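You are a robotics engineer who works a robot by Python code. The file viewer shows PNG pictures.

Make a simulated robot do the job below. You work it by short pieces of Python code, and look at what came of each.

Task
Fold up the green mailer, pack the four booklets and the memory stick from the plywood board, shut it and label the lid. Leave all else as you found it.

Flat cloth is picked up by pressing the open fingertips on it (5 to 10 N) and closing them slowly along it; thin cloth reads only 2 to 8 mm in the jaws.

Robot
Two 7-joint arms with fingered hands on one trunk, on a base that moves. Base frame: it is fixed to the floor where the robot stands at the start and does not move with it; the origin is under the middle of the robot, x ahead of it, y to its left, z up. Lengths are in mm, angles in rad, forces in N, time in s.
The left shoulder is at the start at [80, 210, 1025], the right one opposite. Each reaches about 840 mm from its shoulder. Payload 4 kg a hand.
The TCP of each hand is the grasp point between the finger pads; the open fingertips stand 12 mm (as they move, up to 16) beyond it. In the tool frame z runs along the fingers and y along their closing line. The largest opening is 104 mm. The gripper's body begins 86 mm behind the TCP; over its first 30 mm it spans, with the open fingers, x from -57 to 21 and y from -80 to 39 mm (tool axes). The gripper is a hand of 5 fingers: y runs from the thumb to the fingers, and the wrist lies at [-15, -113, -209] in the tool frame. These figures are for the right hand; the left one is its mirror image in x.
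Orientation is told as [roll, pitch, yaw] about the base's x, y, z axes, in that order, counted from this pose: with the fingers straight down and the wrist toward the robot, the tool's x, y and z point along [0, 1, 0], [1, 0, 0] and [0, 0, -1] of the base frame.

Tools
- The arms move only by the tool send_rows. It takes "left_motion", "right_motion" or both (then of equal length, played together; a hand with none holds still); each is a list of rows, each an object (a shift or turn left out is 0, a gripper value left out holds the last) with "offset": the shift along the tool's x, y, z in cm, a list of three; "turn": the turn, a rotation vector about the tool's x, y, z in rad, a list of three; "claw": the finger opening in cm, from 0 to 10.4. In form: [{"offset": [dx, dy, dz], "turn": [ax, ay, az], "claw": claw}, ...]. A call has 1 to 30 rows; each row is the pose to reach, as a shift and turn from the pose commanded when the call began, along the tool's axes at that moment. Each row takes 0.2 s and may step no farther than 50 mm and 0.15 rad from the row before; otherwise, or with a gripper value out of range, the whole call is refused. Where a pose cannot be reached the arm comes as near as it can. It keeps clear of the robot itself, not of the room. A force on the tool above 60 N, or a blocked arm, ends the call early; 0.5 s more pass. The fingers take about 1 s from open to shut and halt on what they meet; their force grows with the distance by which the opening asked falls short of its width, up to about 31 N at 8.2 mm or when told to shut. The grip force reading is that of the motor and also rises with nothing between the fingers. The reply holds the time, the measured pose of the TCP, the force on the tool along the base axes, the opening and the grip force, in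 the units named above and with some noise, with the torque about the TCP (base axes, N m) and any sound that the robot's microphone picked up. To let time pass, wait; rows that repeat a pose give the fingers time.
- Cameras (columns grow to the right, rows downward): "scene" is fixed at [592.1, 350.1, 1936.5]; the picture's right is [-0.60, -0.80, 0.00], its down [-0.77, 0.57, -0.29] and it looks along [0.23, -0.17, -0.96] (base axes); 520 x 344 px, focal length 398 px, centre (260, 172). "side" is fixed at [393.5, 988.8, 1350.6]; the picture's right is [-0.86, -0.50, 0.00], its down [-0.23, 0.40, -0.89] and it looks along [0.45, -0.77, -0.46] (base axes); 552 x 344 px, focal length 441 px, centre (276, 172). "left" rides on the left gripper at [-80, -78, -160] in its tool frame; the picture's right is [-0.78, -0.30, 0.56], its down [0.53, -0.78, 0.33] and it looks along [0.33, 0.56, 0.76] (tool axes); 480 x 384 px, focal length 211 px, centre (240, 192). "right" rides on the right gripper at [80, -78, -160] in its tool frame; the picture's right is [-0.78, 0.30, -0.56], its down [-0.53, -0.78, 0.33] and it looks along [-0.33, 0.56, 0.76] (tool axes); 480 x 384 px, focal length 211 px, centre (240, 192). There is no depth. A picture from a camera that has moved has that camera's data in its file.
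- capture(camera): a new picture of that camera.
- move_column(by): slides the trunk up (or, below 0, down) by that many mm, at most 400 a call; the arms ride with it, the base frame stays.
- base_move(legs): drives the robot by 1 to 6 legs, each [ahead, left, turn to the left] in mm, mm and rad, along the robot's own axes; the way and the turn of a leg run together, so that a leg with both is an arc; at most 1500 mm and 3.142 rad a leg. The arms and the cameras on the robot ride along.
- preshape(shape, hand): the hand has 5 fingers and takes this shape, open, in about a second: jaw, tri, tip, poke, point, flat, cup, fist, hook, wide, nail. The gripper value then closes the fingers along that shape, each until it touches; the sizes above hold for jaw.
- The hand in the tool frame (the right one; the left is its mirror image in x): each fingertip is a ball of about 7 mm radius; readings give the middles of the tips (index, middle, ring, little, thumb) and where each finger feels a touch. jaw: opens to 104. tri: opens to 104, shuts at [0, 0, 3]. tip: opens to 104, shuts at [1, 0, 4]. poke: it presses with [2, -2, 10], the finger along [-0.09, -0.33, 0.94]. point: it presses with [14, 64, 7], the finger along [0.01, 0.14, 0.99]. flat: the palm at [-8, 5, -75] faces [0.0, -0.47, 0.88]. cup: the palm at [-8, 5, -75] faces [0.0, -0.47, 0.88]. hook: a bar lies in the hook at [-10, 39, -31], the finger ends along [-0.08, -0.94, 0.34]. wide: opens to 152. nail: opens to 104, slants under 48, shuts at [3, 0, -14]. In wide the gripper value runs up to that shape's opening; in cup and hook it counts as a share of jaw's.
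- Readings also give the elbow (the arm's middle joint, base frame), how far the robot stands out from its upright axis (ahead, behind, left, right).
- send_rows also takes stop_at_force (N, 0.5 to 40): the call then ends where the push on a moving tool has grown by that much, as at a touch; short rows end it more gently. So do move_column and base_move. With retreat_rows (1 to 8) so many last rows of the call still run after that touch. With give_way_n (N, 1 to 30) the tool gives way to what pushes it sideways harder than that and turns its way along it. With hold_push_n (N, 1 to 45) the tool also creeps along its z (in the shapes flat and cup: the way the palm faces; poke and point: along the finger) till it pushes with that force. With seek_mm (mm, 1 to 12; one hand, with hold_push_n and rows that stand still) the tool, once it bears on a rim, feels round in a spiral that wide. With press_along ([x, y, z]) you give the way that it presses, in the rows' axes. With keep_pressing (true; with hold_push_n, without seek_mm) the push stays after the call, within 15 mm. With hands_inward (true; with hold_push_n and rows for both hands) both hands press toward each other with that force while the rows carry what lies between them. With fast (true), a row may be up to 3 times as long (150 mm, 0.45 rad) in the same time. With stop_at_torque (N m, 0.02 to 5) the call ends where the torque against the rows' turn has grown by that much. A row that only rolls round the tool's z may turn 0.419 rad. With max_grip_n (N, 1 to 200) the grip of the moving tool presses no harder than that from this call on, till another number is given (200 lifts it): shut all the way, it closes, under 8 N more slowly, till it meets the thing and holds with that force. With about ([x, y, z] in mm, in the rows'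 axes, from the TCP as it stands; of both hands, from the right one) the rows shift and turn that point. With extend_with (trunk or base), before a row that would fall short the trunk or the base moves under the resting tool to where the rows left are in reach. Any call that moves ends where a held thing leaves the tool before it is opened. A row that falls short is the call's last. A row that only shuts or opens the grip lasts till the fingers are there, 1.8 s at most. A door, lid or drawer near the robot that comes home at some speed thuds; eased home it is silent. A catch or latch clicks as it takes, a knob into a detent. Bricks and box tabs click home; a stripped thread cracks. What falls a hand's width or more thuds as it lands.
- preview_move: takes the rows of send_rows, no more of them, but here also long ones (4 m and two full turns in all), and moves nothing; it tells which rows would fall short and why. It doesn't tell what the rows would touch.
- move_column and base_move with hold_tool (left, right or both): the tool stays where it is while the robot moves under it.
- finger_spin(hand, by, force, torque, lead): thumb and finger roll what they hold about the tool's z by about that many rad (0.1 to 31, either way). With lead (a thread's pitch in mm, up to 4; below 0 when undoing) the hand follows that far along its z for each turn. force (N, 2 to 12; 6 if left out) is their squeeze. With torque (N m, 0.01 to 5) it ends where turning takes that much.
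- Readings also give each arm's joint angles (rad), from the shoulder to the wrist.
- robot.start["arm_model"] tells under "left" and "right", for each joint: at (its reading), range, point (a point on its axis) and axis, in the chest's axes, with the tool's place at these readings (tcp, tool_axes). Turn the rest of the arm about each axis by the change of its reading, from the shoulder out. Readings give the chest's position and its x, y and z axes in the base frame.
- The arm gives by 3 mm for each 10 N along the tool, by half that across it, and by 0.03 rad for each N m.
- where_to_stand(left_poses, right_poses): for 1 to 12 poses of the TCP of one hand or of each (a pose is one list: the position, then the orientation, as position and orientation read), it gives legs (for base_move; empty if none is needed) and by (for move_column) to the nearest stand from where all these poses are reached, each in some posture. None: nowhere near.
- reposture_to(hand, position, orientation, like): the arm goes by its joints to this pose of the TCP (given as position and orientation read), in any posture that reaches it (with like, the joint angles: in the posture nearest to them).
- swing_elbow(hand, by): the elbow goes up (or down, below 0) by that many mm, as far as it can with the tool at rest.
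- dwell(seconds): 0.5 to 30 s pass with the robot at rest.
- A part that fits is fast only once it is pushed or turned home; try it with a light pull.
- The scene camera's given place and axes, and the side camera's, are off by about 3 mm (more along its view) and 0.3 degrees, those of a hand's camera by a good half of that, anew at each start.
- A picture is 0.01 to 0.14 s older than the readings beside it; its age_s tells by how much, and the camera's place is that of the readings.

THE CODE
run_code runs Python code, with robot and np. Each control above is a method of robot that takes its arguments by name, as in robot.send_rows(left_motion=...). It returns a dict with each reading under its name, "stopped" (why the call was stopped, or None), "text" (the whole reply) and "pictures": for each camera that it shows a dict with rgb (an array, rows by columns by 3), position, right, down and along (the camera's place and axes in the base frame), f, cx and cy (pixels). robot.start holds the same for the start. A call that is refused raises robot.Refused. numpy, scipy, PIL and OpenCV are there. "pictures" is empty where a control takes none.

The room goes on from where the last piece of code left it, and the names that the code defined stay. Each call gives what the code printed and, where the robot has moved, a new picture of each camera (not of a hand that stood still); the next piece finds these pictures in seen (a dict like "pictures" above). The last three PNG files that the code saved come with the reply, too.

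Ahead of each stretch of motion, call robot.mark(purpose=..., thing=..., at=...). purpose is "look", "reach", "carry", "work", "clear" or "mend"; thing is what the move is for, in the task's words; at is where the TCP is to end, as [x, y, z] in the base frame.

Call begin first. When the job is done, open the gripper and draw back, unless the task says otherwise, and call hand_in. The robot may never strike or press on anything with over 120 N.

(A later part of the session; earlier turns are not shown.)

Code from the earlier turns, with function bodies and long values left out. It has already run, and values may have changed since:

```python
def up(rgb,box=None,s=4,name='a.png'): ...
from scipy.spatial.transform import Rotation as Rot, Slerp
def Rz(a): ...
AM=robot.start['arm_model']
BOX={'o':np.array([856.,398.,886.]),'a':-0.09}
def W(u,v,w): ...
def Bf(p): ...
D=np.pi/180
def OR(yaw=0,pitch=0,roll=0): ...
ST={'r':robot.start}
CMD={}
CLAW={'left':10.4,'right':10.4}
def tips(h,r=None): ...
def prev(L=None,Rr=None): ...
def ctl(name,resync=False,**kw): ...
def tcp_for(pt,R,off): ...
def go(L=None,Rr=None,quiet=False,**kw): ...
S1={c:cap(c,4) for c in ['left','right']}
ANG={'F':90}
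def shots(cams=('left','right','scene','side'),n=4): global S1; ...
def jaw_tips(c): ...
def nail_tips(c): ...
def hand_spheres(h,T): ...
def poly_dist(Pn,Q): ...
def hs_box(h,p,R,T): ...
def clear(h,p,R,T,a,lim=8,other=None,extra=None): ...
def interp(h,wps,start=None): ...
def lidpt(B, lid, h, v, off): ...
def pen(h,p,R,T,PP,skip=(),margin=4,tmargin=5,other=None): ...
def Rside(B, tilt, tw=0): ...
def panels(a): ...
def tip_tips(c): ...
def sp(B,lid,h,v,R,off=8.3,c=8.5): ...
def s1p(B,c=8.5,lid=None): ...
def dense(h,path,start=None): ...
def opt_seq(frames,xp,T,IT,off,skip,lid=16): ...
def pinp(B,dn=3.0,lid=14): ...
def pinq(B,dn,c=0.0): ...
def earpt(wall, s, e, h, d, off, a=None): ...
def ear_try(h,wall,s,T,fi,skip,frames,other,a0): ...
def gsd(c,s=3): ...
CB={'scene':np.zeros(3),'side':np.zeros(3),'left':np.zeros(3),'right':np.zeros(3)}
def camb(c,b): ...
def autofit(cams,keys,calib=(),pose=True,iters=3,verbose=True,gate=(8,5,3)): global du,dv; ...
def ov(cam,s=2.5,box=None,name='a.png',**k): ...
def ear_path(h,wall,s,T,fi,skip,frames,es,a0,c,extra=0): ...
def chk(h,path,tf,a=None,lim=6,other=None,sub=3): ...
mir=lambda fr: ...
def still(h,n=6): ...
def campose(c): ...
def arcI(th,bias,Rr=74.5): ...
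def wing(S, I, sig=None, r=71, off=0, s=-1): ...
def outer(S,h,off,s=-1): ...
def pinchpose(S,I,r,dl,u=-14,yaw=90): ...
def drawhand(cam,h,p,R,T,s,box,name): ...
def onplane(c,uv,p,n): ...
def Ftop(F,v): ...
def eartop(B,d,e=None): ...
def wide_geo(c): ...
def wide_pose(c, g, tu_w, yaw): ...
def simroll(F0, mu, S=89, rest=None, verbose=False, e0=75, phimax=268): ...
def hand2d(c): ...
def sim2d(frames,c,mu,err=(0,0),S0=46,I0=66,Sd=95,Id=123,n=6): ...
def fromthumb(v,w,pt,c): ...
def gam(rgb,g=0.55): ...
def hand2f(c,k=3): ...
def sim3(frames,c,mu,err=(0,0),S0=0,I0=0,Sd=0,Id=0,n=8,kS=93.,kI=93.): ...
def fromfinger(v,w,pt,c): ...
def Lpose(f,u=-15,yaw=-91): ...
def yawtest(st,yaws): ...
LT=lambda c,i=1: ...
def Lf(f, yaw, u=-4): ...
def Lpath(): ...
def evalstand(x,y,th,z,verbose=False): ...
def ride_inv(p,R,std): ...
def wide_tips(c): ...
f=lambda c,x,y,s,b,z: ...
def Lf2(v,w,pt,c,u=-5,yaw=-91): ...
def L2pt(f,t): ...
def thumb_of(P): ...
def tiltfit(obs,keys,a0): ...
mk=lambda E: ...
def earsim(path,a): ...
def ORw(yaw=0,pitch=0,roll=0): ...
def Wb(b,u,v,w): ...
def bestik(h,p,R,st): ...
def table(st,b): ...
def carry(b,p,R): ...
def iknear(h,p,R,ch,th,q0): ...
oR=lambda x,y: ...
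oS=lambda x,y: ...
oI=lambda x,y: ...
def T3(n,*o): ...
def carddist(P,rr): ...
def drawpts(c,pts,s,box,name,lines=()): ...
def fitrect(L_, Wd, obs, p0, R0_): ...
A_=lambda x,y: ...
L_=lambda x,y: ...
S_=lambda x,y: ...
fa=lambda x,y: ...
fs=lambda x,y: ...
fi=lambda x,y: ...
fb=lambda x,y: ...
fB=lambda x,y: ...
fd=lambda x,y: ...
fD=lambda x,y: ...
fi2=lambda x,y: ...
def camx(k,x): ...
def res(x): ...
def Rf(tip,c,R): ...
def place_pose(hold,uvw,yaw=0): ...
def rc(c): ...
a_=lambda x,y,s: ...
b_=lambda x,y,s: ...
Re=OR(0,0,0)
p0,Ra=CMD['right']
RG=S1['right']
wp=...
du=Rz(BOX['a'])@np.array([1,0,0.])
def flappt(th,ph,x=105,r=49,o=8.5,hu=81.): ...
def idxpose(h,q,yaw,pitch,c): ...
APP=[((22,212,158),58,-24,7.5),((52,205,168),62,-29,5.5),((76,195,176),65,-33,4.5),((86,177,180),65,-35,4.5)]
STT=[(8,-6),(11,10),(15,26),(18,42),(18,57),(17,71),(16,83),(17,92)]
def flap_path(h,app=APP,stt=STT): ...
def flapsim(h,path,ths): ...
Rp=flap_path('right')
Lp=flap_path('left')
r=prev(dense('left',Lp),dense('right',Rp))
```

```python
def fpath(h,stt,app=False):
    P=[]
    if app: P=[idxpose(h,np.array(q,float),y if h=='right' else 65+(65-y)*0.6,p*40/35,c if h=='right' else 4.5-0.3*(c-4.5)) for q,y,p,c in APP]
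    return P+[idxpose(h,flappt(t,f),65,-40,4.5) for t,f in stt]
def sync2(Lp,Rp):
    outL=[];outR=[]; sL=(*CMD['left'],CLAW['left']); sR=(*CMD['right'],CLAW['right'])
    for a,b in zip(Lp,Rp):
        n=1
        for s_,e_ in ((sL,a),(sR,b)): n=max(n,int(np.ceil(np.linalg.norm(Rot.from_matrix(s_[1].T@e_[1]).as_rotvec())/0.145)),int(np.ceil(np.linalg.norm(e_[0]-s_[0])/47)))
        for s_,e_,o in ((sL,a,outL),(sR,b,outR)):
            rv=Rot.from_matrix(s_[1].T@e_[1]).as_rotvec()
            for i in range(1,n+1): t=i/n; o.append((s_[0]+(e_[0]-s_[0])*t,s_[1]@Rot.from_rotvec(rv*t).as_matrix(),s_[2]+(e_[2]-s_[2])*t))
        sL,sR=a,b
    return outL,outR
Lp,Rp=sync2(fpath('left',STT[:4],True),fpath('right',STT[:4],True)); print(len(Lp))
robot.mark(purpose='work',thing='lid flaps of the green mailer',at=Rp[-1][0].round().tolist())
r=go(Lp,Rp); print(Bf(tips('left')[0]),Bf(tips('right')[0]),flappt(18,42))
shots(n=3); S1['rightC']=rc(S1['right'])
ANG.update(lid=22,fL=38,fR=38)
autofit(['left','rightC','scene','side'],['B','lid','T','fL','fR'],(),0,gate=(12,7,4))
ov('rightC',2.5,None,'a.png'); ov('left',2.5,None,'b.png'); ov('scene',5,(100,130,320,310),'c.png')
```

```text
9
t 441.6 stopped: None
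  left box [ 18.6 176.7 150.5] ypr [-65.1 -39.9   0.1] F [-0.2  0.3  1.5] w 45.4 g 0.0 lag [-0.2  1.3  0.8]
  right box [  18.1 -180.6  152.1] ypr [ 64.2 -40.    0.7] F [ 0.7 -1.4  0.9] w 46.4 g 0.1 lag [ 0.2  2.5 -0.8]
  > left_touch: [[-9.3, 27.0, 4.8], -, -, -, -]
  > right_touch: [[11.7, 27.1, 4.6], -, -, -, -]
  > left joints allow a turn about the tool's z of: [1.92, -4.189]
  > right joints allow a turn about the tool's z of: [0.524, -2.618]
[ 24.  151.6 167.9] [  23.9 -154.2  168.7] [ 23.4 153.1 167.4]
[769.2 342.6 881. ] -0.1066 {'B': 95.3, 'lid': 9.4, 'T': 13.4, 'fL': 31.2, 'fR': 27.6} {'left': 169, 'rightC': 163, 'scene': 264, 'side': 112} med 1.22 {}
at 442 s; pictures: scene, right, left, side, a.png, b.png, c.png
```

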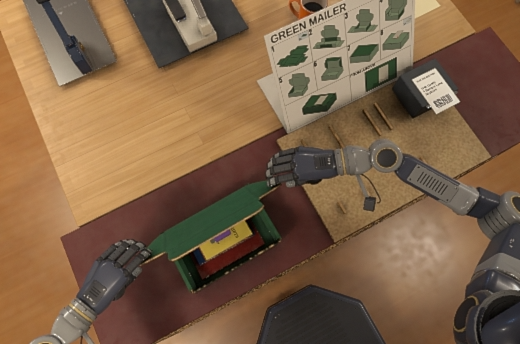

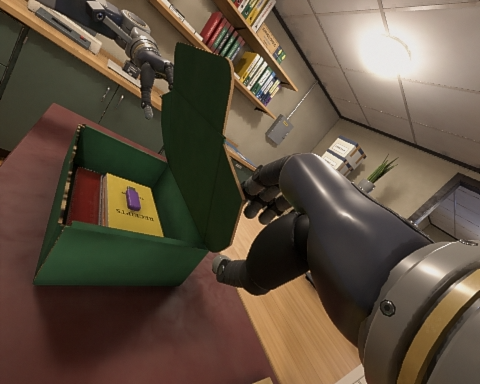

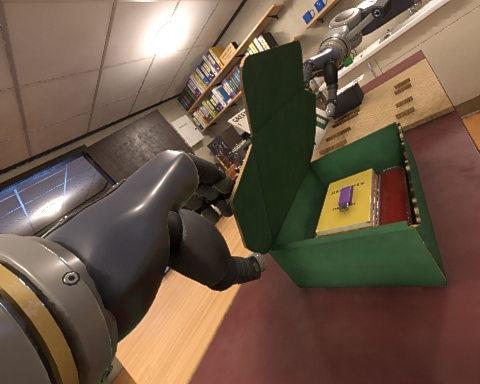

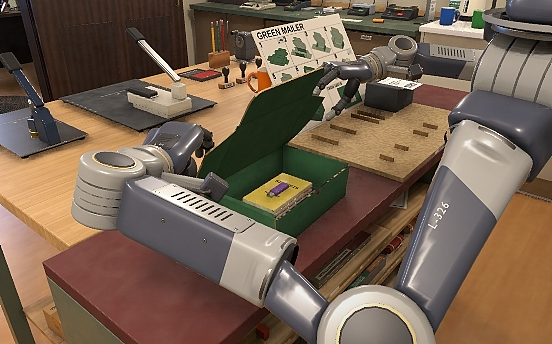

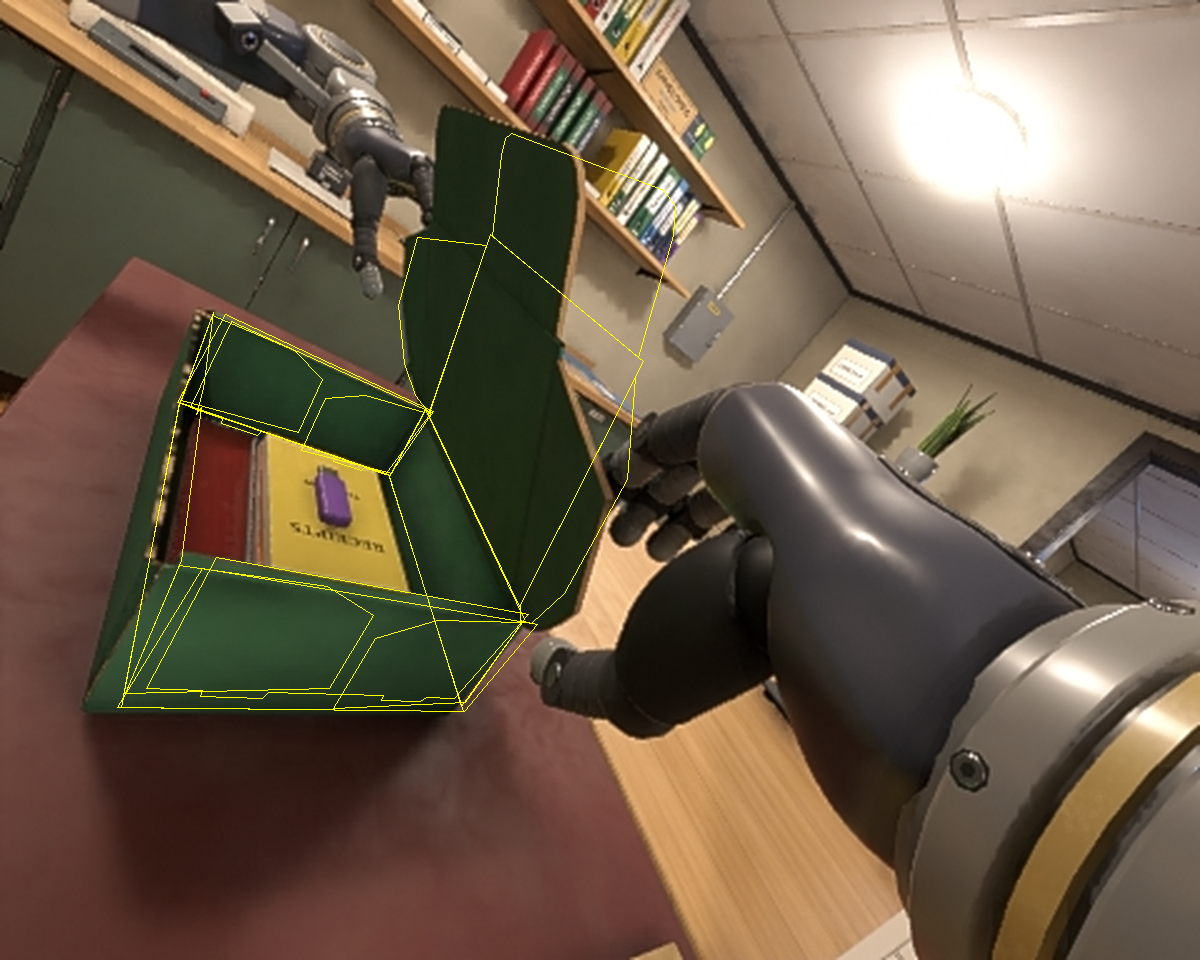

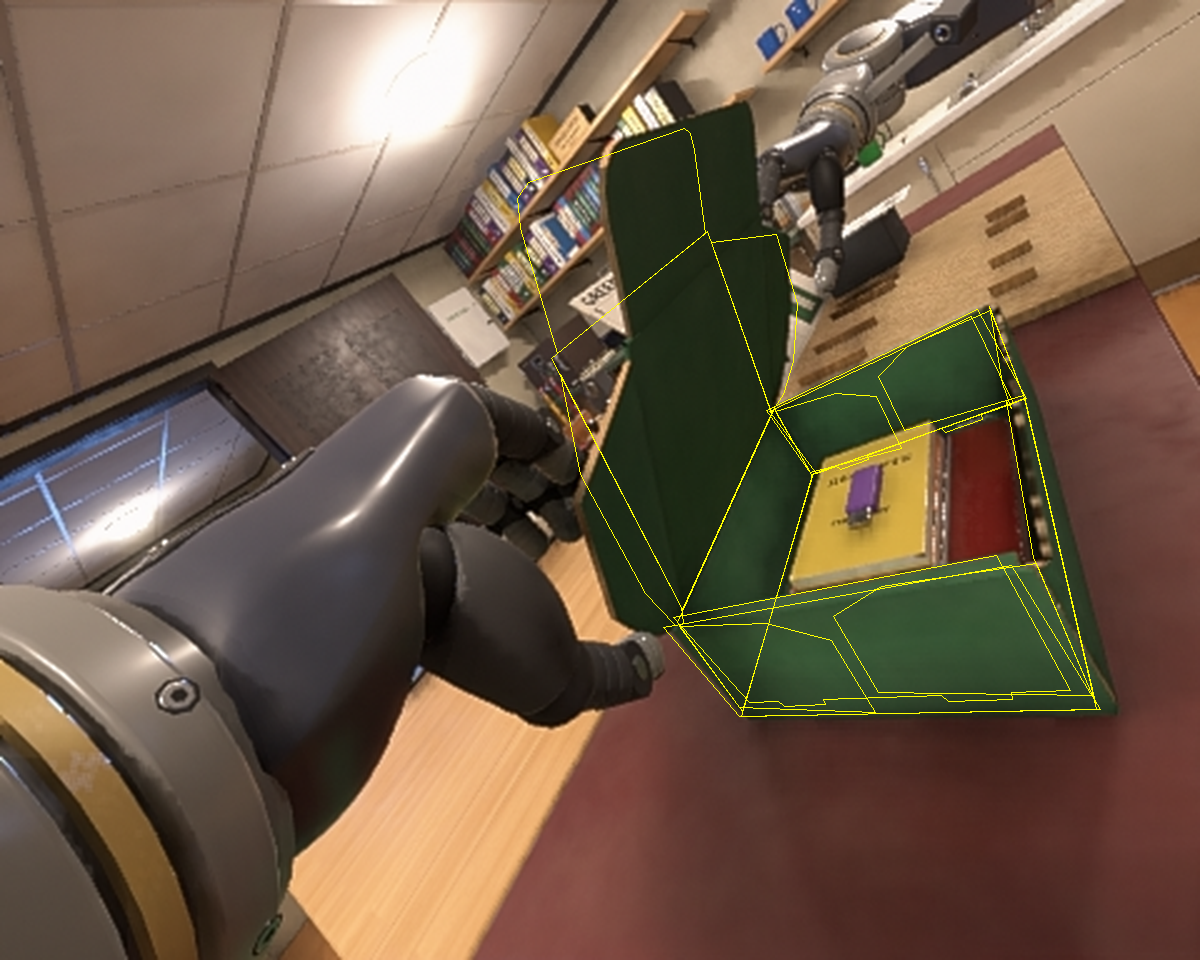

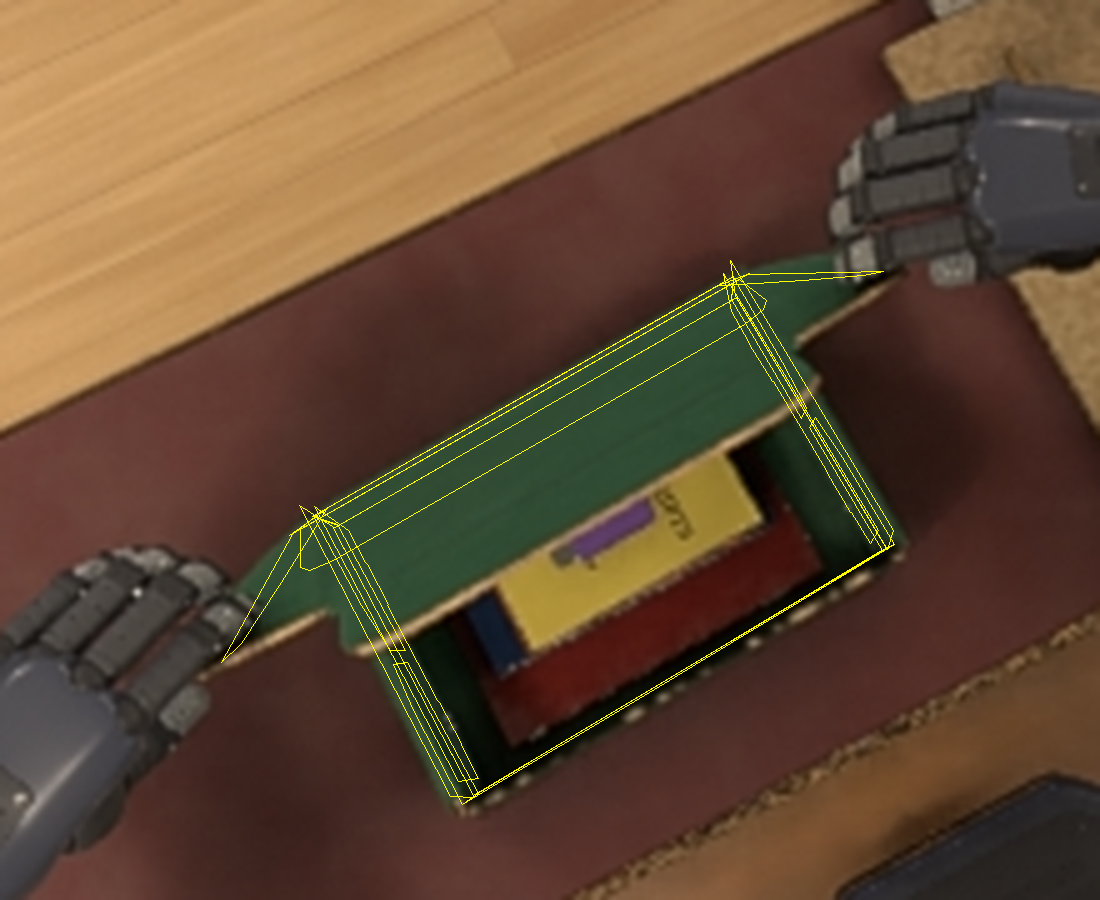

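```python
import inspect
shots()
S1['rightC']=rc(S1['right'])
ANG.update(B=90,lid=30,T=0,fL=12,fR=12)
print(CB.keys())
ov('scene',5,(130,60,330,260),'a.png')
ov('side',4,None,'b.png')
```

```text
dict_keys(['scene', 'side', 'left', 'right', 'rightA', 'rightC'])
at 442 s; pictures: a.png
```

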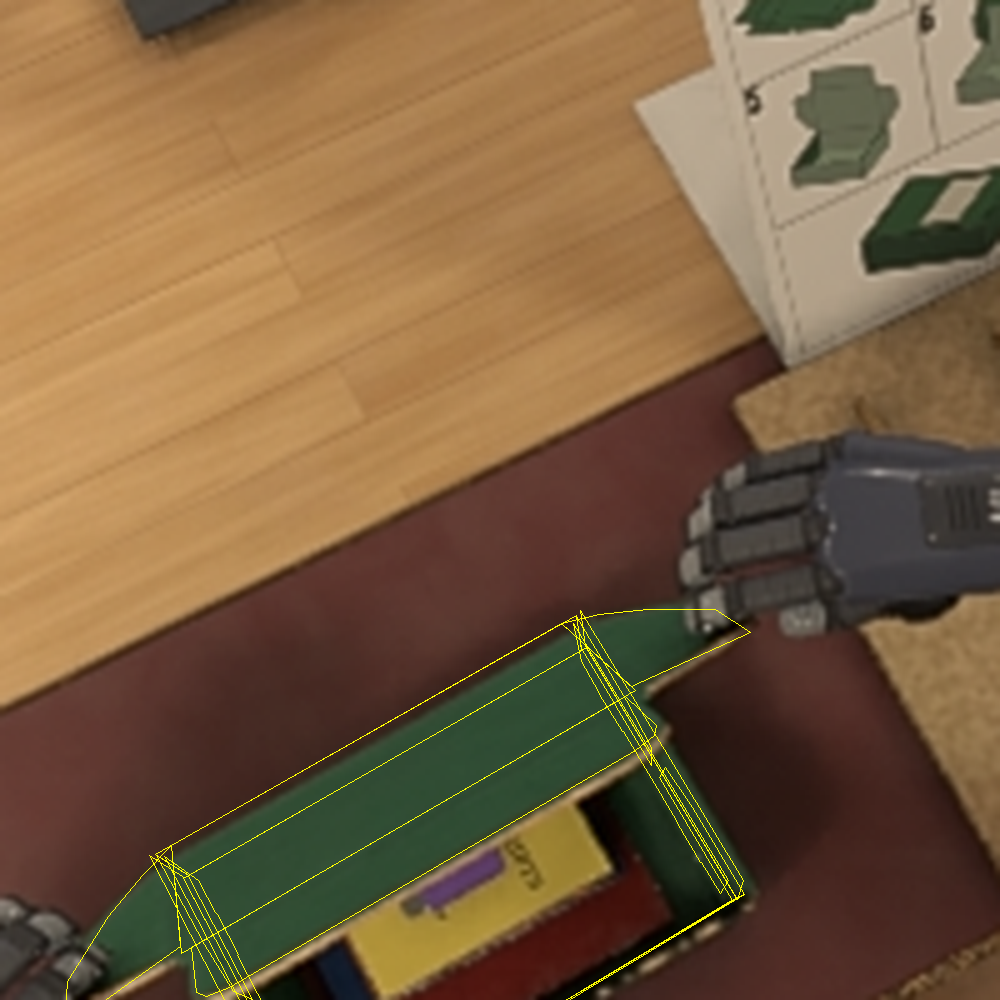

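```python
ov('scene',5,(110,150,310,320),'a.png')
ov('side',1.8,None,'b.png')
ov('left',2,None,'c.png')
```

```text
at 442 s; pictures: a.png, b.png, c.png
```

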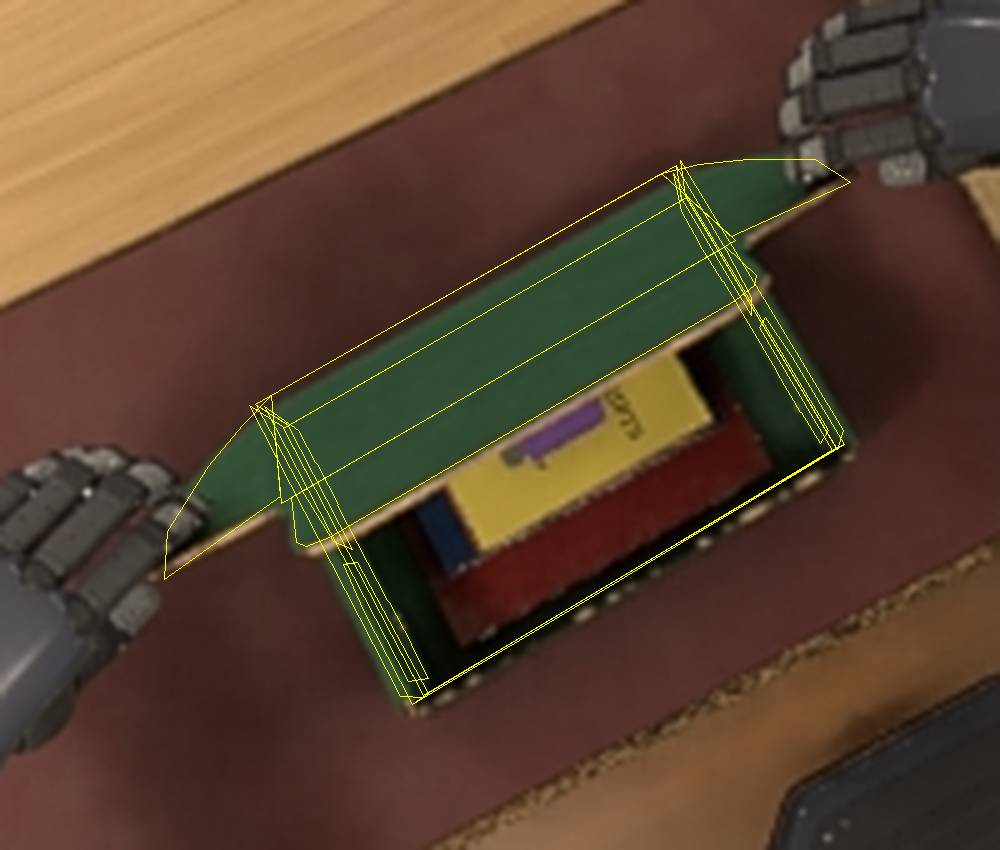

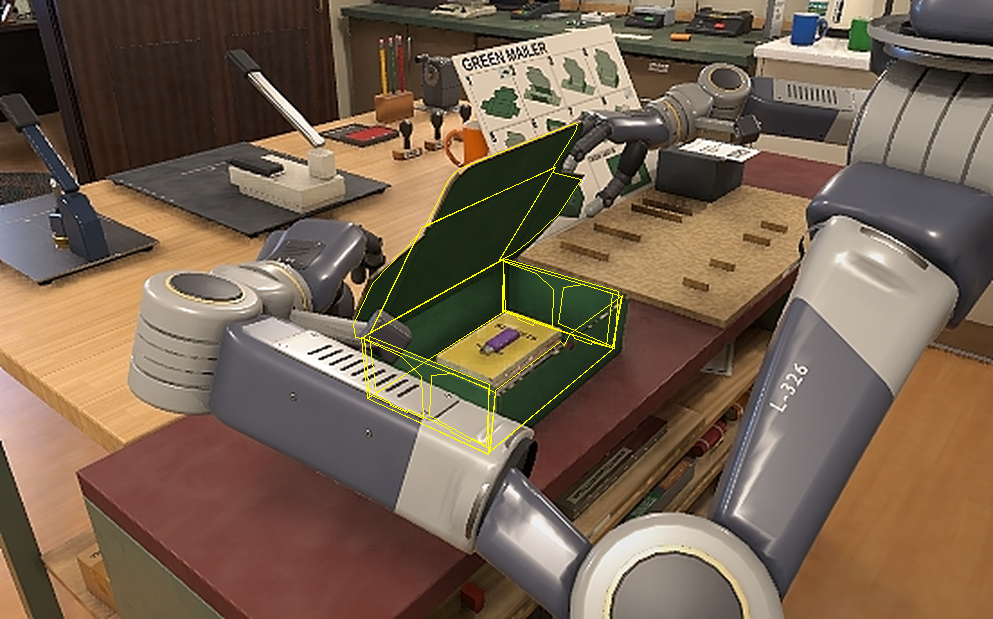

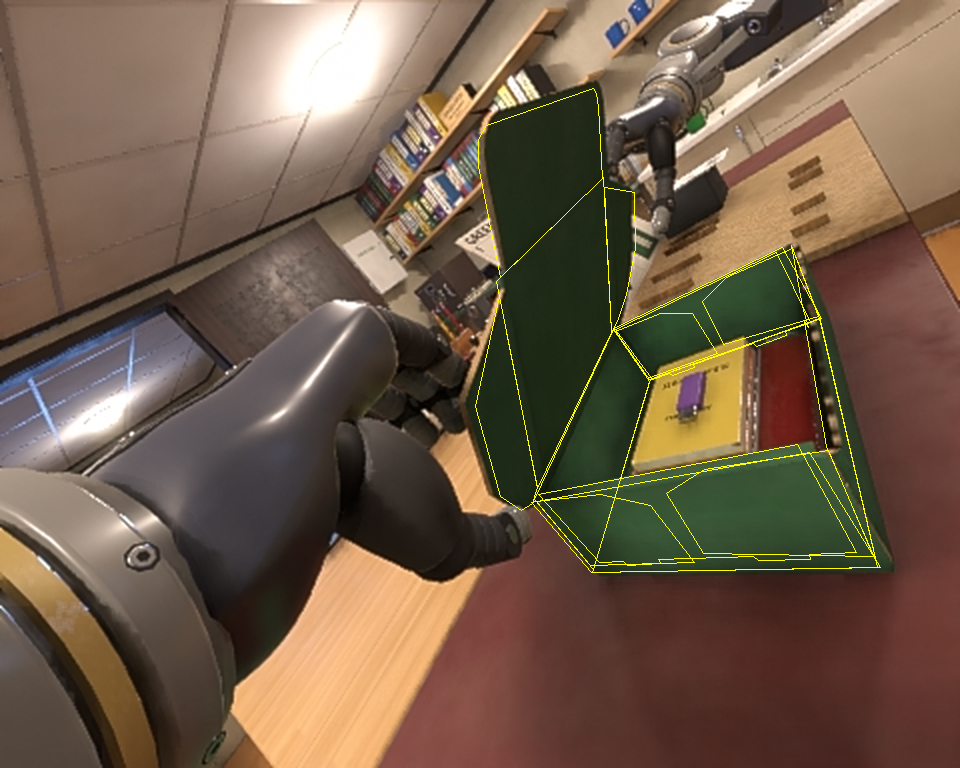

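```python
BOX_old=dict(o=BOX['o'].copy(),a=BOX['a'])
BOX['o']=BOX['o']-5*du
ANG.update(B=90,lid=29,T=0,fL=8,fR=10)
autofit(['scene','side','left','rightC'],['lid','T','fL','fR'],(),pose=True,gate=(4,3,2))
ov('scene',5,(110,150,310,320),'a.png')
ov('rightC',2,None,'b.png')
ov('left',2,None,'c.png')
```

```text
[764.4 344.  881. ] -0.1062 {'lid': 30.6, 'T': -0.2, 'fL': 6.2, 'fR': 9.4} {'scene': 164, 'side': 152, 'left': 194, 'rightC': 152} med 0.84 {}
at 442 s; pictures: a.png, b.png, c.png
```

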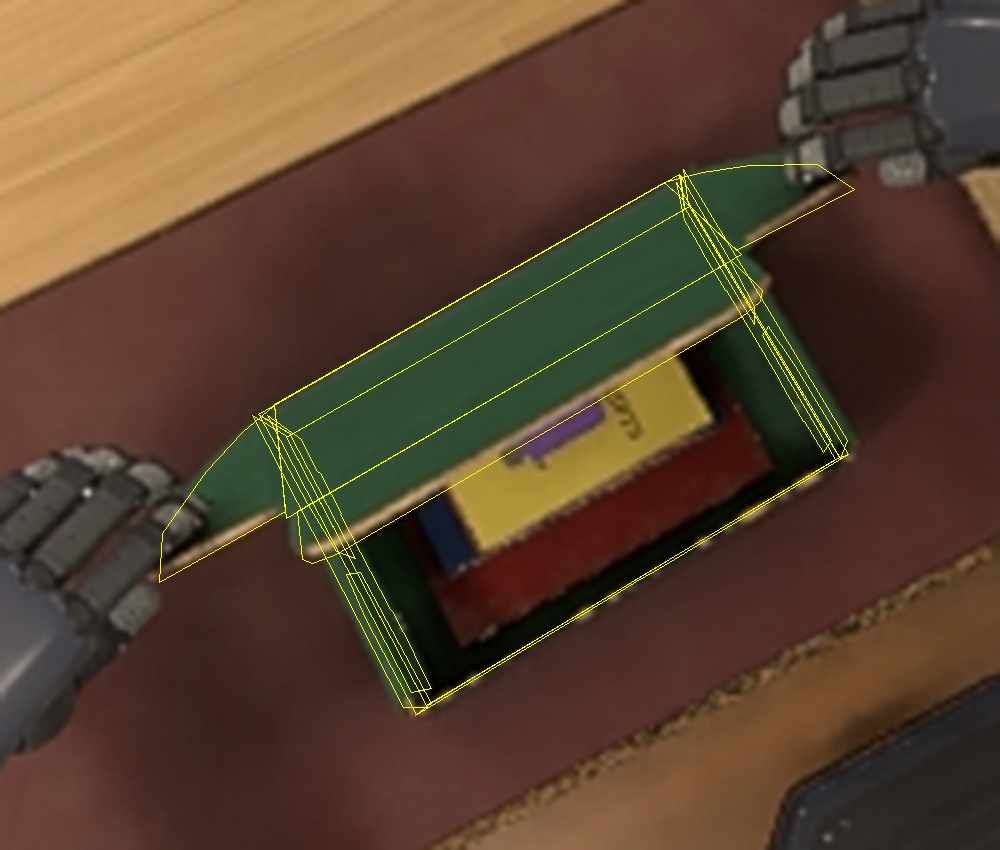

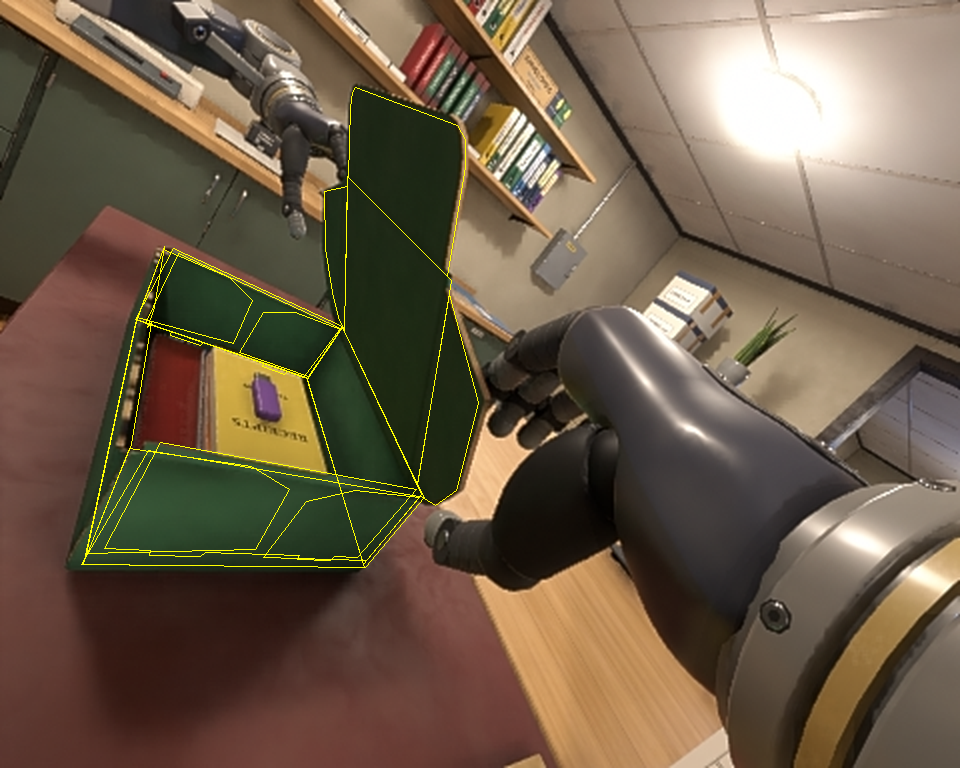

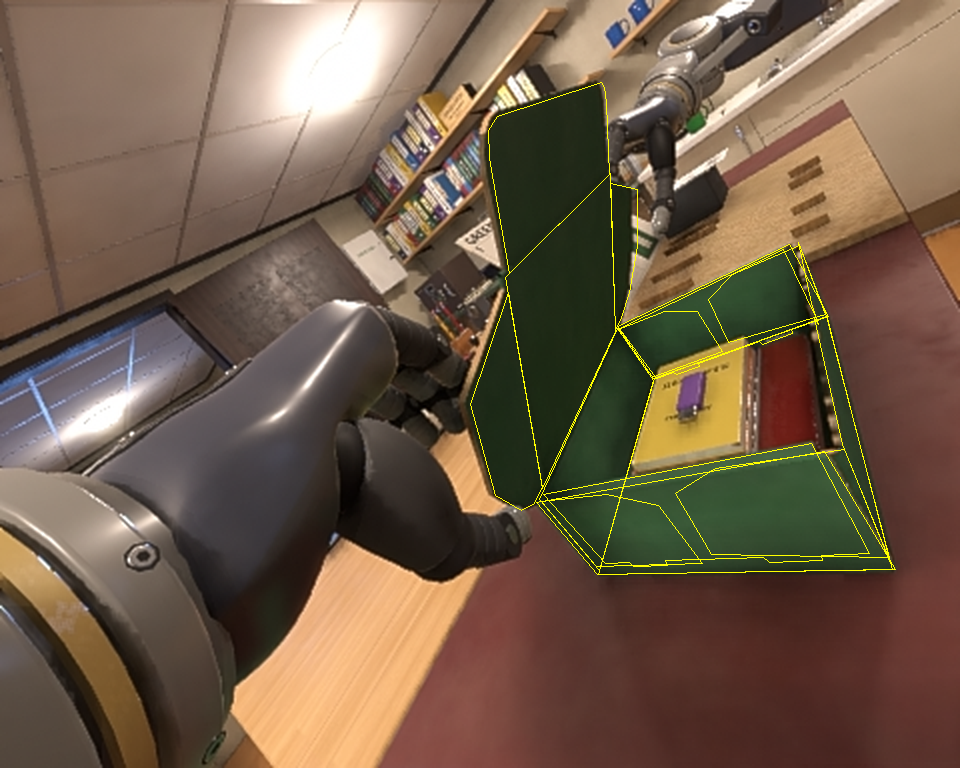

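```python
from scipy.optimize import minimize
FO=np.array([(1,0),(7,19),(26,40),(67,64),(124,64),(145,0)],float)
HU=80.
def flapfr(th,ph):
    d=np.array([-np.sin(th),0,np.cos(th)]); m=np.array([-np.cos(th),0,-np.sin(th)]); v=np.array([0,1.,0])
    e=v*np.cos(ph)+m*np.sin(ph); n=v*np.sin(ph)-m*np.cos(ph)
    return np.array([HU,111,75.7]),np.c_[d,e,n]
def closest2d(X,q):
    best=np.full(len(X),1e9); C=X.copy(); ins=np.zeros(len(X),bool)
    for i in range(len(q)):
        a,b=q[i],q[(i+1)%len(q)]; t=np.clip((X-a)@(b-a)/((b-a)@(b-a)),0,1); c=a+t[:,None]*(b-a); dd=np.linalg.norm(X-c,axis=1)
        k=dd<best; C[k]=c[k]; best[k]=dd[k]
        ins^=((a[1]>X[:,1])!=(b[1]>X[:,1]))&(X[:,0]<(b[0]-a[0])*(X[:,1]-a[1])/(b[1]-a[1]+1e-12)+a[0])
    C[ins]=X[ins]; return C
def fsph(pose,err=(0,0,0)):
    p,R,c=pose; names,Pb,rr=hs_box('right',p,R,jaw_tips(c)); return names,Pb*[1,-1,1]+err,rr
def fcon(th,ph,P,rr):
    o,F=flapfr(th,ph); L=(P-o)@F; C=closest2d(L[:,:2],FO); C3=np.c_[C,np.zeros(len(C))]; dv_=L-C3; dist=np.linalg.norm(dv_,axis=1)
    return dist-rr-1.2,C3,(dv_/dist[:,None])@F.T
def fsim(poses,th,ph,mu,err=(0,0,0),thmax=30*D,phmax=9*D,sub=2.0,verbose=False):
    out=[]; K=1.0; prevP=None; con=[]
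    for ip in range(1,len(poses)):
        a,b=poses[ip-1],poses[ip]; rv=Rot.from_matrix(a[1].T@b[1]).as_rotvec(); n=int(max(np.linalg.norm(b[0]-a[0])/sub,np.linalg.norm(rv)/0.04,1))
        for s in np.arange(1,n+1)/n:
            pose=(a[0]+(b[0]-a[0])*s,a[1]@Rot.from_rotvec(rv*s).as_matrix(),round(a[2]+(b[2]-a[2])*s,1))
            names,P,rr=fsph(pose,err); g,_,_=fcon(th,ph,P,rr); k=g<12; Pk,rk=P[k],rr[k]
            fr=[]
            for (idx,cl,nrm,N,cw,Pold) in con:
                fr.append((cl,cw+(P[min(idx,len(P)-1)]-Pold if len(P)==nprev else 0),nrm,N))
            def E(x):
                t,f=x*D; tm=max(t,thmax); fm=max(f,phmax)
                e=0.5*(66.5*t*t/2 if t>thmax else 133*(t-thmax/2)**2/2+ (66.5/2-133/8)*thmax**2)+0.5*29*np.cos(t)
                e+=(43*f*f/2 if f>phmax else 86*(f-phmax/2)**2/2+(43/2-86/8)*phmax**2)
                if len(Pk): e+=0.5*K*(np.minimum(fcon(t,f,Pk,rk)[0],0)**2).sum()
                o,F=flapfr(t,f)
                for cl,tg,nrm,N in fr:
                    sl=o+F@cl-tg; sl=sl-nrm*(sl@nrm); e+=mu*N*np.sqrt(sl@sl+0.01)
                return e
            x0=np.array([th,ph])/D; r_=minimize(E,x0,method='Nelder-Mead',options=dict(initial_simplex=[x0,x0+[.4,0],x0+[0,.6]],xatol=.02,fatol=1e-4)); th,ph=r_.x*D
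            thmax=max(thmax,th); phmax=max(phmax,ph)
            g,C3,nr=fcon(th,ph,P,rr); o,F=flapfr(th,ph); nprev=len(P)
            con=[(i,C3[i],nr[i],-K*g[i],o+F@C3[i],P[i]) for i in np.where(g<0)[0]]
        out.append((th/D,ph/D,[(names[c[0]],c[1][:2].round().astype(int).tolist(),round(c[3],1)) for c in sorted(con,key=lambda c:-c[3])[:2]]))
    return out
def showsim(o):
    for t,f,c in o: print(f'th {t:5.1f} ph {f:5.1f} lim {np.degrees(np.arctan(0.37/max(np.sin(f*D),.01))):4.0f}',[(str(a),b,float(n)) for a,b,n in c])
print(Bf(tips('right')[0]),Bf(tips('left')[0]),Bf(CMD['right'][0]),Bf(CMD['left'][0]))
cur=(*CMD['right'],4.5)
import time; t0=time.time()
showsim(fsim([cur,cur]+[idxpose('right',flappt(t,f),65,-40,4.5) for t,f in [(18,57),(17,71),(16,83),(17,92)]],28*D,8*D,0.8)); print(time.time()-t0)
print(np.round(AM['right']['range'],2).tolist(),np.round(AM['left']['range'],2).tolist())
```

```text
[  28.9 -155.1  168.7] [ 29.  150.6 167.9] [  23.3 -179.   151.3] [ 23.4 177.1 151.3]
th  30.9 ph   7.3 lim   71 [('idx3', [105, 42], 0.1)]
th  38.6 ph   7.5 lim   71 [('idx3', [110, 33], 0.1)]
th  41.8 ph   6.7 lim   72 [('idx3', [113, 23], 0.1)]
th  43.3 ph   5.8 lim   75 [('idx3', [114, 14], 0.1)]
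th  45.5 ph   5.1 lim   76 [('idx3', [115, 6], 0.2)]
0.35338687896728516
[[-1.87, 1.87], [-1.15, 2.16], [-2.57, 2.57], [0.03, 2.57], [-2.86, 2.86], [-2.01, 2.01], [-3.0, 3.0]] [[-1.87, 1.87], [-1.15, 2.16], [-2.57, 2.57], [0.03, 2.57], [-2.86, 2.86], [-2.01, 2.01], [-3.0, 3.0]]
at 442 s; pictures: none, as the robot has not moved
```

```python
r=ST['r']; chest=np.array(r['chest position']); head=r['robot x, y, heading'][2]
Q0={h:np.array(r[h+'_joint angles']) for h in ('left','right')}
def gpose(h,q,yaw,pitch,c,roll=0,off=None):
    s=1 if h=='left' else -1; R=OR(-s*yaw,pitch,-s*roll); o=(jaw_tips(c)[0] if off is None else np.array(off,float))*[-s,1,1]
    return tcp_for(W(q[0],s*q[1],q[2]),R,o),R,c
for yaw in (75,85,92):
  for pitch in (-20,-30,-40,-50):
    s=''
    for h in ('left','right'):
        for q in [(45,190,160),(0,120,150),(-30,120,100)]:
            p,R,c=gpose(h,q,yaw,pitch,4.5); qq,e=iknear(h,p,R,chest,head,Q0[h]); lo,hi=np.array(AM[h]['range']).T
            s+=f' {e:4.1f}/{np.minimum(qq-lo,hi-qq).min():.2f}'
        s+=' |'
    print(yaw,pitch,s)
names,C,rr=hand_spheres('right',jaw_tips(4.5))
for n in ['idx1','idx2','idx3','mid1','mid2','mid3','ring2','ring3','lit2','lit3']: print(n,C[names==n][[0,-1]])
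```

```text
75 -20   0.0/0.41  0.0/0.56  0.0/0.47 |  0.0/0.72  0.0/0.79  0.0/0.86 |
75 -30   0.0/0.38  0.0/0.54  0.0/0.45 |  0.0/0.65  0.0/0.78  0.0/0.85 |
75 -40   0.0/0.33  0.0/0.50  0.0/0.45 |  0.0/0.58  0.0/0.70  0.0/0.75 |
75 -50   0.0/0.27  0.0/0.46  0.0/0.41 |  0.0/0.50  0.0/0.62  0.0/0.66 |
85 -20   0.0/0.25  0.0/0.42  0.0/0.45 |  0.0/0.64  0.0/0.73  0.0/0.81 |
85 -30   0.0/0.20  0.0/0.39  0.0/0.40 |  0.0/0.57  0.0/0.66  0.0/0.73 |
85 -40   0.0/0.13  0.0/0.34  0.0/0.33 |  0.0/0.50  0.0/0.59  0.0/0.64 |
85 -50   0.0/0.04  0.0/0.29  0.0/0.26 |  0.0/0.41  0.0/0.51  0.0/0.56 |
92 -20   0.0/0.14  0.0/0.33  0.0/0.36 |  0.0/0.60  0.0/0.67  0.0/0.74 |
92 -30   0.0/0.06  0.0/0.28  0.0/0.30 |  0.0/0.53  0.0/0.60  0.0/0.66 |
92 -40   0.1/0.00  0.0/0.22  0.0/0.23 |  0.0/0.45  0.0/0.53  0.0/0.58 |
92 -50  10.9/0.00  0.0/0.16  0.0/0.15 |  0.0/0.37  0.0/0.44  0.0/0.50 |
idx1 [[  7.   35.  -84. ]
 [  6.5  43.5 -36.8]]
idx2 [[  6.5  43.5 -36.8]
 [  6.2  38.6 -11.2]]
idx3 [[  6.2  38.6 -11.2]
 [  6.   29.3   3.6]]
mid1 [[-10.   35.  -85. ]
 [-10.5  44.6 -35.9]]
mid2 [[-10.5  44.6 -35.9]
 [-10.8  39.4 -10.5]]
mid3 [[-10.8  39.4 -10.5]
 [-11.   29.5   4. ]]
ring2 [[-27.1  45.2 -35.5]
 [-27.2  40.8 -14. ]]
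ring3 [[-27.2  40.8 -14. ]
 [-27.2  30.2   0. ]]
lit2 [[-42.8  45.7 -49.5]
 [-42.6  42.3 -27.8]]
lit3 [[-42.6  42.3 -27.8]
 [-42.4  30.3 -15. ]]
at 442 s; pictures: none, as the robot has not moved
```

```python
def fpt(th,ph,x,r,n):
    o,F=flapfr(th*D,ph*D); return o+F@np.array([x,r,n])
MID=(-10.8,36.,-5.5)
def wallpose(h,th,ph,x,r,n,yaw,pitch,c=4.5): return gpose(h,fpt(th,ph,x,r,n),yaw,pitch,c,0,MID)
def plan2(h,th0=16):
    S=[(th0,4,100,76,8.5,85,-38),(th0,10,100,68,8.6,85,-38),(th0,22,100,66.5,8.6,85,-38),(th0,36,101,64.5,8.6,85,-38),(th0,50,102,62.5,8.6,84,-38),(16,64,103,60.5,8.6,82,-40),(16,78,104,58.5,8.6,80,-42),(16,93,105,56,8.6,78,-44),
       (26,94,107,56,8.6,78,-46),(36,94,109,56,8.6,78,-48),(46,94,111,56,8.6,78,-50)]
    return [wallpose(h,*s) for s in S]
P2=plan2('right')
for mu in (0.3,1.0):
    for err in [(0,0,0),(5,0,0),(-5,0,0)]:
        print('mu',mu,err); showsim(fsim(P2,16*D,4*D,mu,err))
```

```text
mu 0.3 (0, 0, 0)
th  15.5 ph  11.7 lim   61 [('mid3', [89, 64], 0.4), ('idx2', [110, 64], 0.3)]
th  16.4 ph  23.0 lim   43 [('mid3', [89, 64], 0.5), ('idx2', [111, 64], 0.3)]
th  16.7 ph  36.8 lim   32 [('mid3', [90, 64], 0.5), ('idx2', [112, 64], 0.3)]
th  16.8 ph  50.6 lim   26 [('mid3', [91, 63], 0.6), ('idx2', [113, 64], 0.3)]
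th  16.8 ph  64.5 lim   22 [('mid3', [93, 61], 0.7), ('idx2', [114, 64], 0.2)]
th  16.9 ph  78.3 lim   21 [('mid3', [94, 59], 1.0), ('idx2', [116, 64], 0.0)]
th  16.6 ph  93.3 lim   20 [('mid3', [95, 58], 1.0), ('mid3', [100, 56], 0.2)]
th  26.2 ph  94.5 lim   20 [('mid3', [97, 60], 1.0), ('mid3', [102, 58], 0.2)]
th  35.2 ph  94.6 lim   20 [('mid3', [99, 63], 1.1), ('mid3', [103, 60], 0.1)]
th  40.1 ph  50.8 lim   26 [('ring1', [121, 52], 8.5), ('lit2', [105, 42], 7.3)]
mu 0.3 (5, 0, 0)
th  13.9 ph   9.8 lim   65 [('mid3', [87, 64], 0.4), ('idx2', [109, 64], 0.3)]
th  14.4 ph  21.6 lim   45 [('mid3', [87, 64], 0.6), ('idx2', [108, 64], 0.3)]
th  14.4 ph  36.0 lim   32 [('mid3', [88, 64], 0.5), ('idx2', [109, 64], 0.3)]
th  14.3 ph  50.0 lim   26 [('mid3', [88, 63], 0.6), ('idx2', [110, 64], 0.3)]
th  14.3 ph  64.1 lim   22 [('mid3', [89, 61], 0.8), ('idx2', [110, 64], 0.2)]
th  14.4 ph  78.2 lim   21 [('mid3', [90, 59], 0.9), ('mid3', [96, 58], 0.0)]
th  14.2 ph  93.4 lim   20 [('mid3', [91, 57], 1.0), ('mid3', [96, 56], 0.2)]
th  24.3 ph  94.6 lim   20 [('mid3', [93, 59], 1.1), ('mid3', [98, 57], 0.2)]
th  33.8 ph  94.7 lim   20 [('mid3', [94, 62], 1.1), ('mid3', [99, 59], 0.1)]
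th  34.7 ph  89.8 lim   20 [('ring3', [79, 64], 0.9), ('mid2', [100, 64], 0.1)]
mu 0.3 (-5, 0, 0)
th  17.3 ph  13.3 lim   58 [('mid3', [90, 64], 0.4), ('idx2', [112, 64], 0.3)]
th  18.5 ph  24.0 lim   42 [('mid3', [91, 64], 0.4), ('idx2', [113, 64], 0.2)]
th  19.1 ph  37.5 lim   31 [('mid3', [93, 64], 0.5), ('idx2', [116, 64], 0.2)]
th  19.2 ph  51.1 lim   25 [('mid3', [95, 64], 0.6), ('idx2', [117, 64], 0.3)]
th  19.2 ph  64.8 lim   22 [('mid3', [96, 62], 0.7), ('idx2', [119, 64], 0.2)]
th  19.3 ph  78.5 lim   21 [('mid3', [98, 60], 1.0), ('idx2', [120, 64], 0.0)]
th  18.9 ph  93.3 lim   20 [('mid3', [98, 58], 1.0), ('mid3', [104, 57], 0.2)]
th  28.0 ph  94.4 lim   20 [('mid3', [101, 61], 1.0), ('mid3', [106, 59], 0.2)]
th  29.4 ph  89.6 lim   20 [('ring3', [89, 63], 0.8), ('mid2', [109, 64], 0.2)]
th  43.2 ph  37.6 lim   31 [('lit2', [117, 43], 7.5), ('lit2', [113, 41], 6.5)]
mu 1.0 (0, 0, 0)
th  15.5 ph  11.7 lim   61 [('mid3', [89, 64], 0.4), ('idx2', [110, 64], 0.3)]
th  16.3 ph  23.0 lim   43 [('mid3', [89, 64], 0.5), ('idx2', [111, 64], 0.2)]
th  16.6 ph  36.9 lim   32 [('mid3', [90, 64], 0.5), ('idx2', [112, 64], 0.2)]
th  16.7 ph  50.6 lim   26 [('mid3', [91, 63], 0.6), ('idx2', [113, 64], 0.2)]
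th  16.7 ph  64.5 lim   22 [('mid3', [93, 62], 0.8), ('idx2', [114, 64], 0.0)]
th  16.5 ph  78.4 lim   21 [('mid3', [93, 60], 1.0), ('mid3', [99, 59], 0.0)]
th  16.2 ph  93.3 lim   20 [('mid3', [94, 58], 1.0), ('mid3', [100, 57], 0.2)]
th  26.1 ph  94.5 lim   20 [('mid3', [97, 60], 1.0), ('mid3', [102, 58], 0.2)]
th  35.8 ph  94.6 lim   20 [('mid3', [99, 62], 1.1), ('mid3', [104, 59], 0.1)]
th  45.3 ph  94.8 lim   20 [('mid3', [102, 64], 1.1)]
mu 1.0 (5, 0, 0)
th  13.9 ph   9.9 lim   65 [('mid3', [87, 64], 0.4), ('idx2', [109, 64], 0.3)]
th  14.5 ph  21.4 lim   45 [('mid3', [87, 64], 0.7), ('idx2', [108, 64], 0.4)]
th  14.3 ph  36.1 lim   32 [('mid3', [88, 64], 0.5), ('idx2', [109, 64], 0.2)]
th  14.3 ph  50.1 lim   26 [('mid3', [88, 63], 0.6), ('idx2', [110, 64], 0.2)]
th  14.1 ph  64.1 lim   22 [('mid3', [89, 61], 0.8), ('idx2', [110, 64], 0.0)]
th  14.1 ph  78.3 lim   21 [('mid3', [90, 59], 0.9), ('mid3', [95, 58], 0.1)]
th  13.7 ph  93.4 lim   20 [('mid3', [90, 57], 1.0), ('mid3', [96, 56], 0.2)]
th  24.1 ph  94.6 lim   20 [('mid3', [92, 59], 1.0), ('mid3', [98, 57], 0.2)]
th  34.2 ph  94.7 lim   20 [('mid3', [95, 61], 1.1), ('mid3', [100, 58], 0.1)]
th  44.2 ph  94.9 lim   20 [('mid3', [97, 63], 1.1), ('mid3', [101, 59], 0.0)]
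mu 1.0 (-5, 0, 0)
th  17.3 ph  13.2 lim   58 [('mid3', [90, 64], 0.4), ('idx2', [112, 64], 0.3)]
th  18.5 ph  24.0 lim   42 [('mid3', [91, 64], 0.4), ('idx2', [113, 64], 0.2)]
th  19.0 ph  37.6 lim   31 [('mid3', [93, 64], 0.5), ('idx2', [115, 64], 0.1)]
th  19.1 ph  51.1 lim   25 [('mid3', [95, 64], 0.6), ('idx2', [117, 64], 0.1)]
th  19.1 ph  64.8 lim   22 [('mid3', [96, 62], 0.8)]
th  18.9 ph  78.6 lim   21 [('mid3', [97, 61], 1.0)]
th  18.5 ph  93.3 lim   20 [('mid3', [98, 59], 1.0), ('mid3', [104, 58], 0.2)]
th  28.1 ph  94.4 lim   20 [('mid3', [101, 61], 1.0), ('mid3', [106, 59], 0.2)]
th  37.3 ph  94.6 lim   20 [('mid3', [104, 64], 1.1), ('mid3', [109, 61], 0.1)]
th  46.1 ph  94.5 lim   20 [('mid3', [106, 64], 0.8), ('mid3', [111, 63], 0.2)]
at 442 s; pictures: none, as the robot has not moved
```

```python
def pre(h):
    e=wallpose(h,17,4,101,86,8.5,86,-38)
    s=1 if h=='left' else -1
    m=gpose(h,(37,174,168),76,-39,4.5)
    return [m,e]
Lp,Rp=sync2(pre('left'),pre('right'))
# a little slower: 5 rows
Lp=interp('left',[(*pre('left')[0],3),(*pre('left')[1],3)]); Rp=interp('right',[(*pre('right')[0],3),(*pre('right')[1],3)])
print(len(Lp),len(Rp),[Bf(p[0]) for p in Rp])
print(Bf(Rp[-1][0]+Rp[-1][1]@jaw_tips(4.5)[0]))
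prev(Lp,Rp)
robot.mark(purpose='mend',thing='lid flaps of the green mailer',at=Rp[-1][0].round().tolist())
r=go(Lp,Rp)
```

```text
6 6 [array([  27.8, -185.9,  151.6]), array([  32.3, -192.8,  152. ]), array([  36.8, -199.7,  152.3]), array([  38. , -207. ,  150.4]), array([  39.1, -214.3,  148.5]), array([  40.3, -221.6,  146.5])]
[  36.1 -195.9  161.7]
every row is in reach
left fingertips at the last pose, as now bent (base frame): [[821.0, 533.0, 1044.0], [838.0, 533.0, 1043.0], [855.0, 534.0, 1046.0], [870.0, 539.0, 1057.0], [829.0, 581.0, 1006.0]]
right fingertips at the last pose, as now bent (base frame): [[779.0, 146.0, 1045.0], [795.0, 140.0, 1044.0], [812.0, 136.0, 1047.0], [825.0, 128.0, 1057.0], [776.0, 96.0, 1007.0]]
t 443.2 stopped: None
  left box [ 40.8 220.7 145.4] ypr [-86.  -38.1   0.2] F [0.8 0.5 1.3] w 45.0 g 0.0 lag [-0.4  0.8  1.1]
  right box [  41.  -221.2  148.2] ypr [ 85.6 -38.1   0.4] F [ 0.6  0.6 -0.6] w 45.6 g 0.1 lag [-0.7 -0.3 -1.7]
  > left joints allow a turn about the tool's z of: [0.175, -2.618]
  > right joints allow a turn about the tool's z of: [1.222, -1.745]
at 443 s; pictures: scene, right, left, side
```

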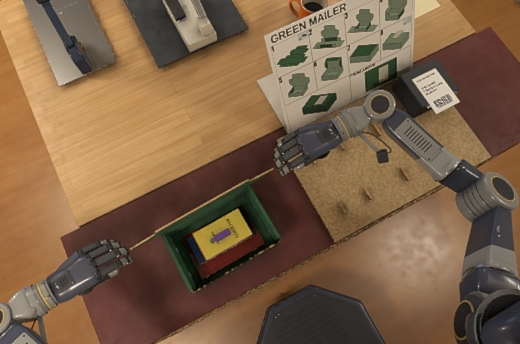

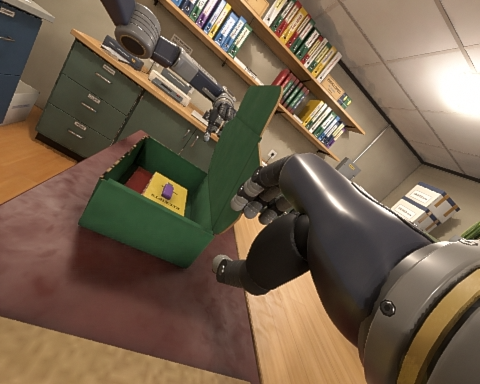

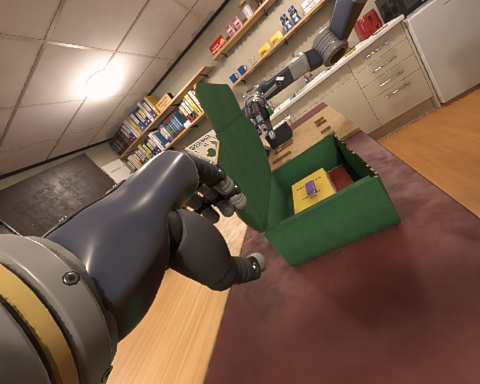

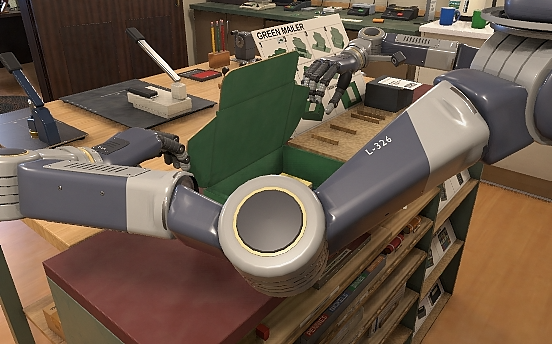

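```python
shots(); S1['rightC']=rc(S1['right'])
ANG.update(B=90,lid=10,T=0,fL=1,fR=1)
autofit(['side','left','rightC'],['lid','T','fL','fR'],(),pose=False,gate=(8,4,2))
ov('scene',5,(110,140,310,310),'a.png',extra=list(tips('left'))+list(tips('right')))
ov('rightC',3,(60,60,360,320),'b.png')
ov('left',3,(120,60,420,320),'c.png')
```

```text
[764.4 344.  881. ] -0.1062 {'lid': 13.9, 'T': -1.6, 'fL': 4.1, 'fR': 0.3} {'side': 91, 'left': 162, 'rightC': 136} med 0.78 {}
at 443 s; pictures: a.png, b.png, c.png
```

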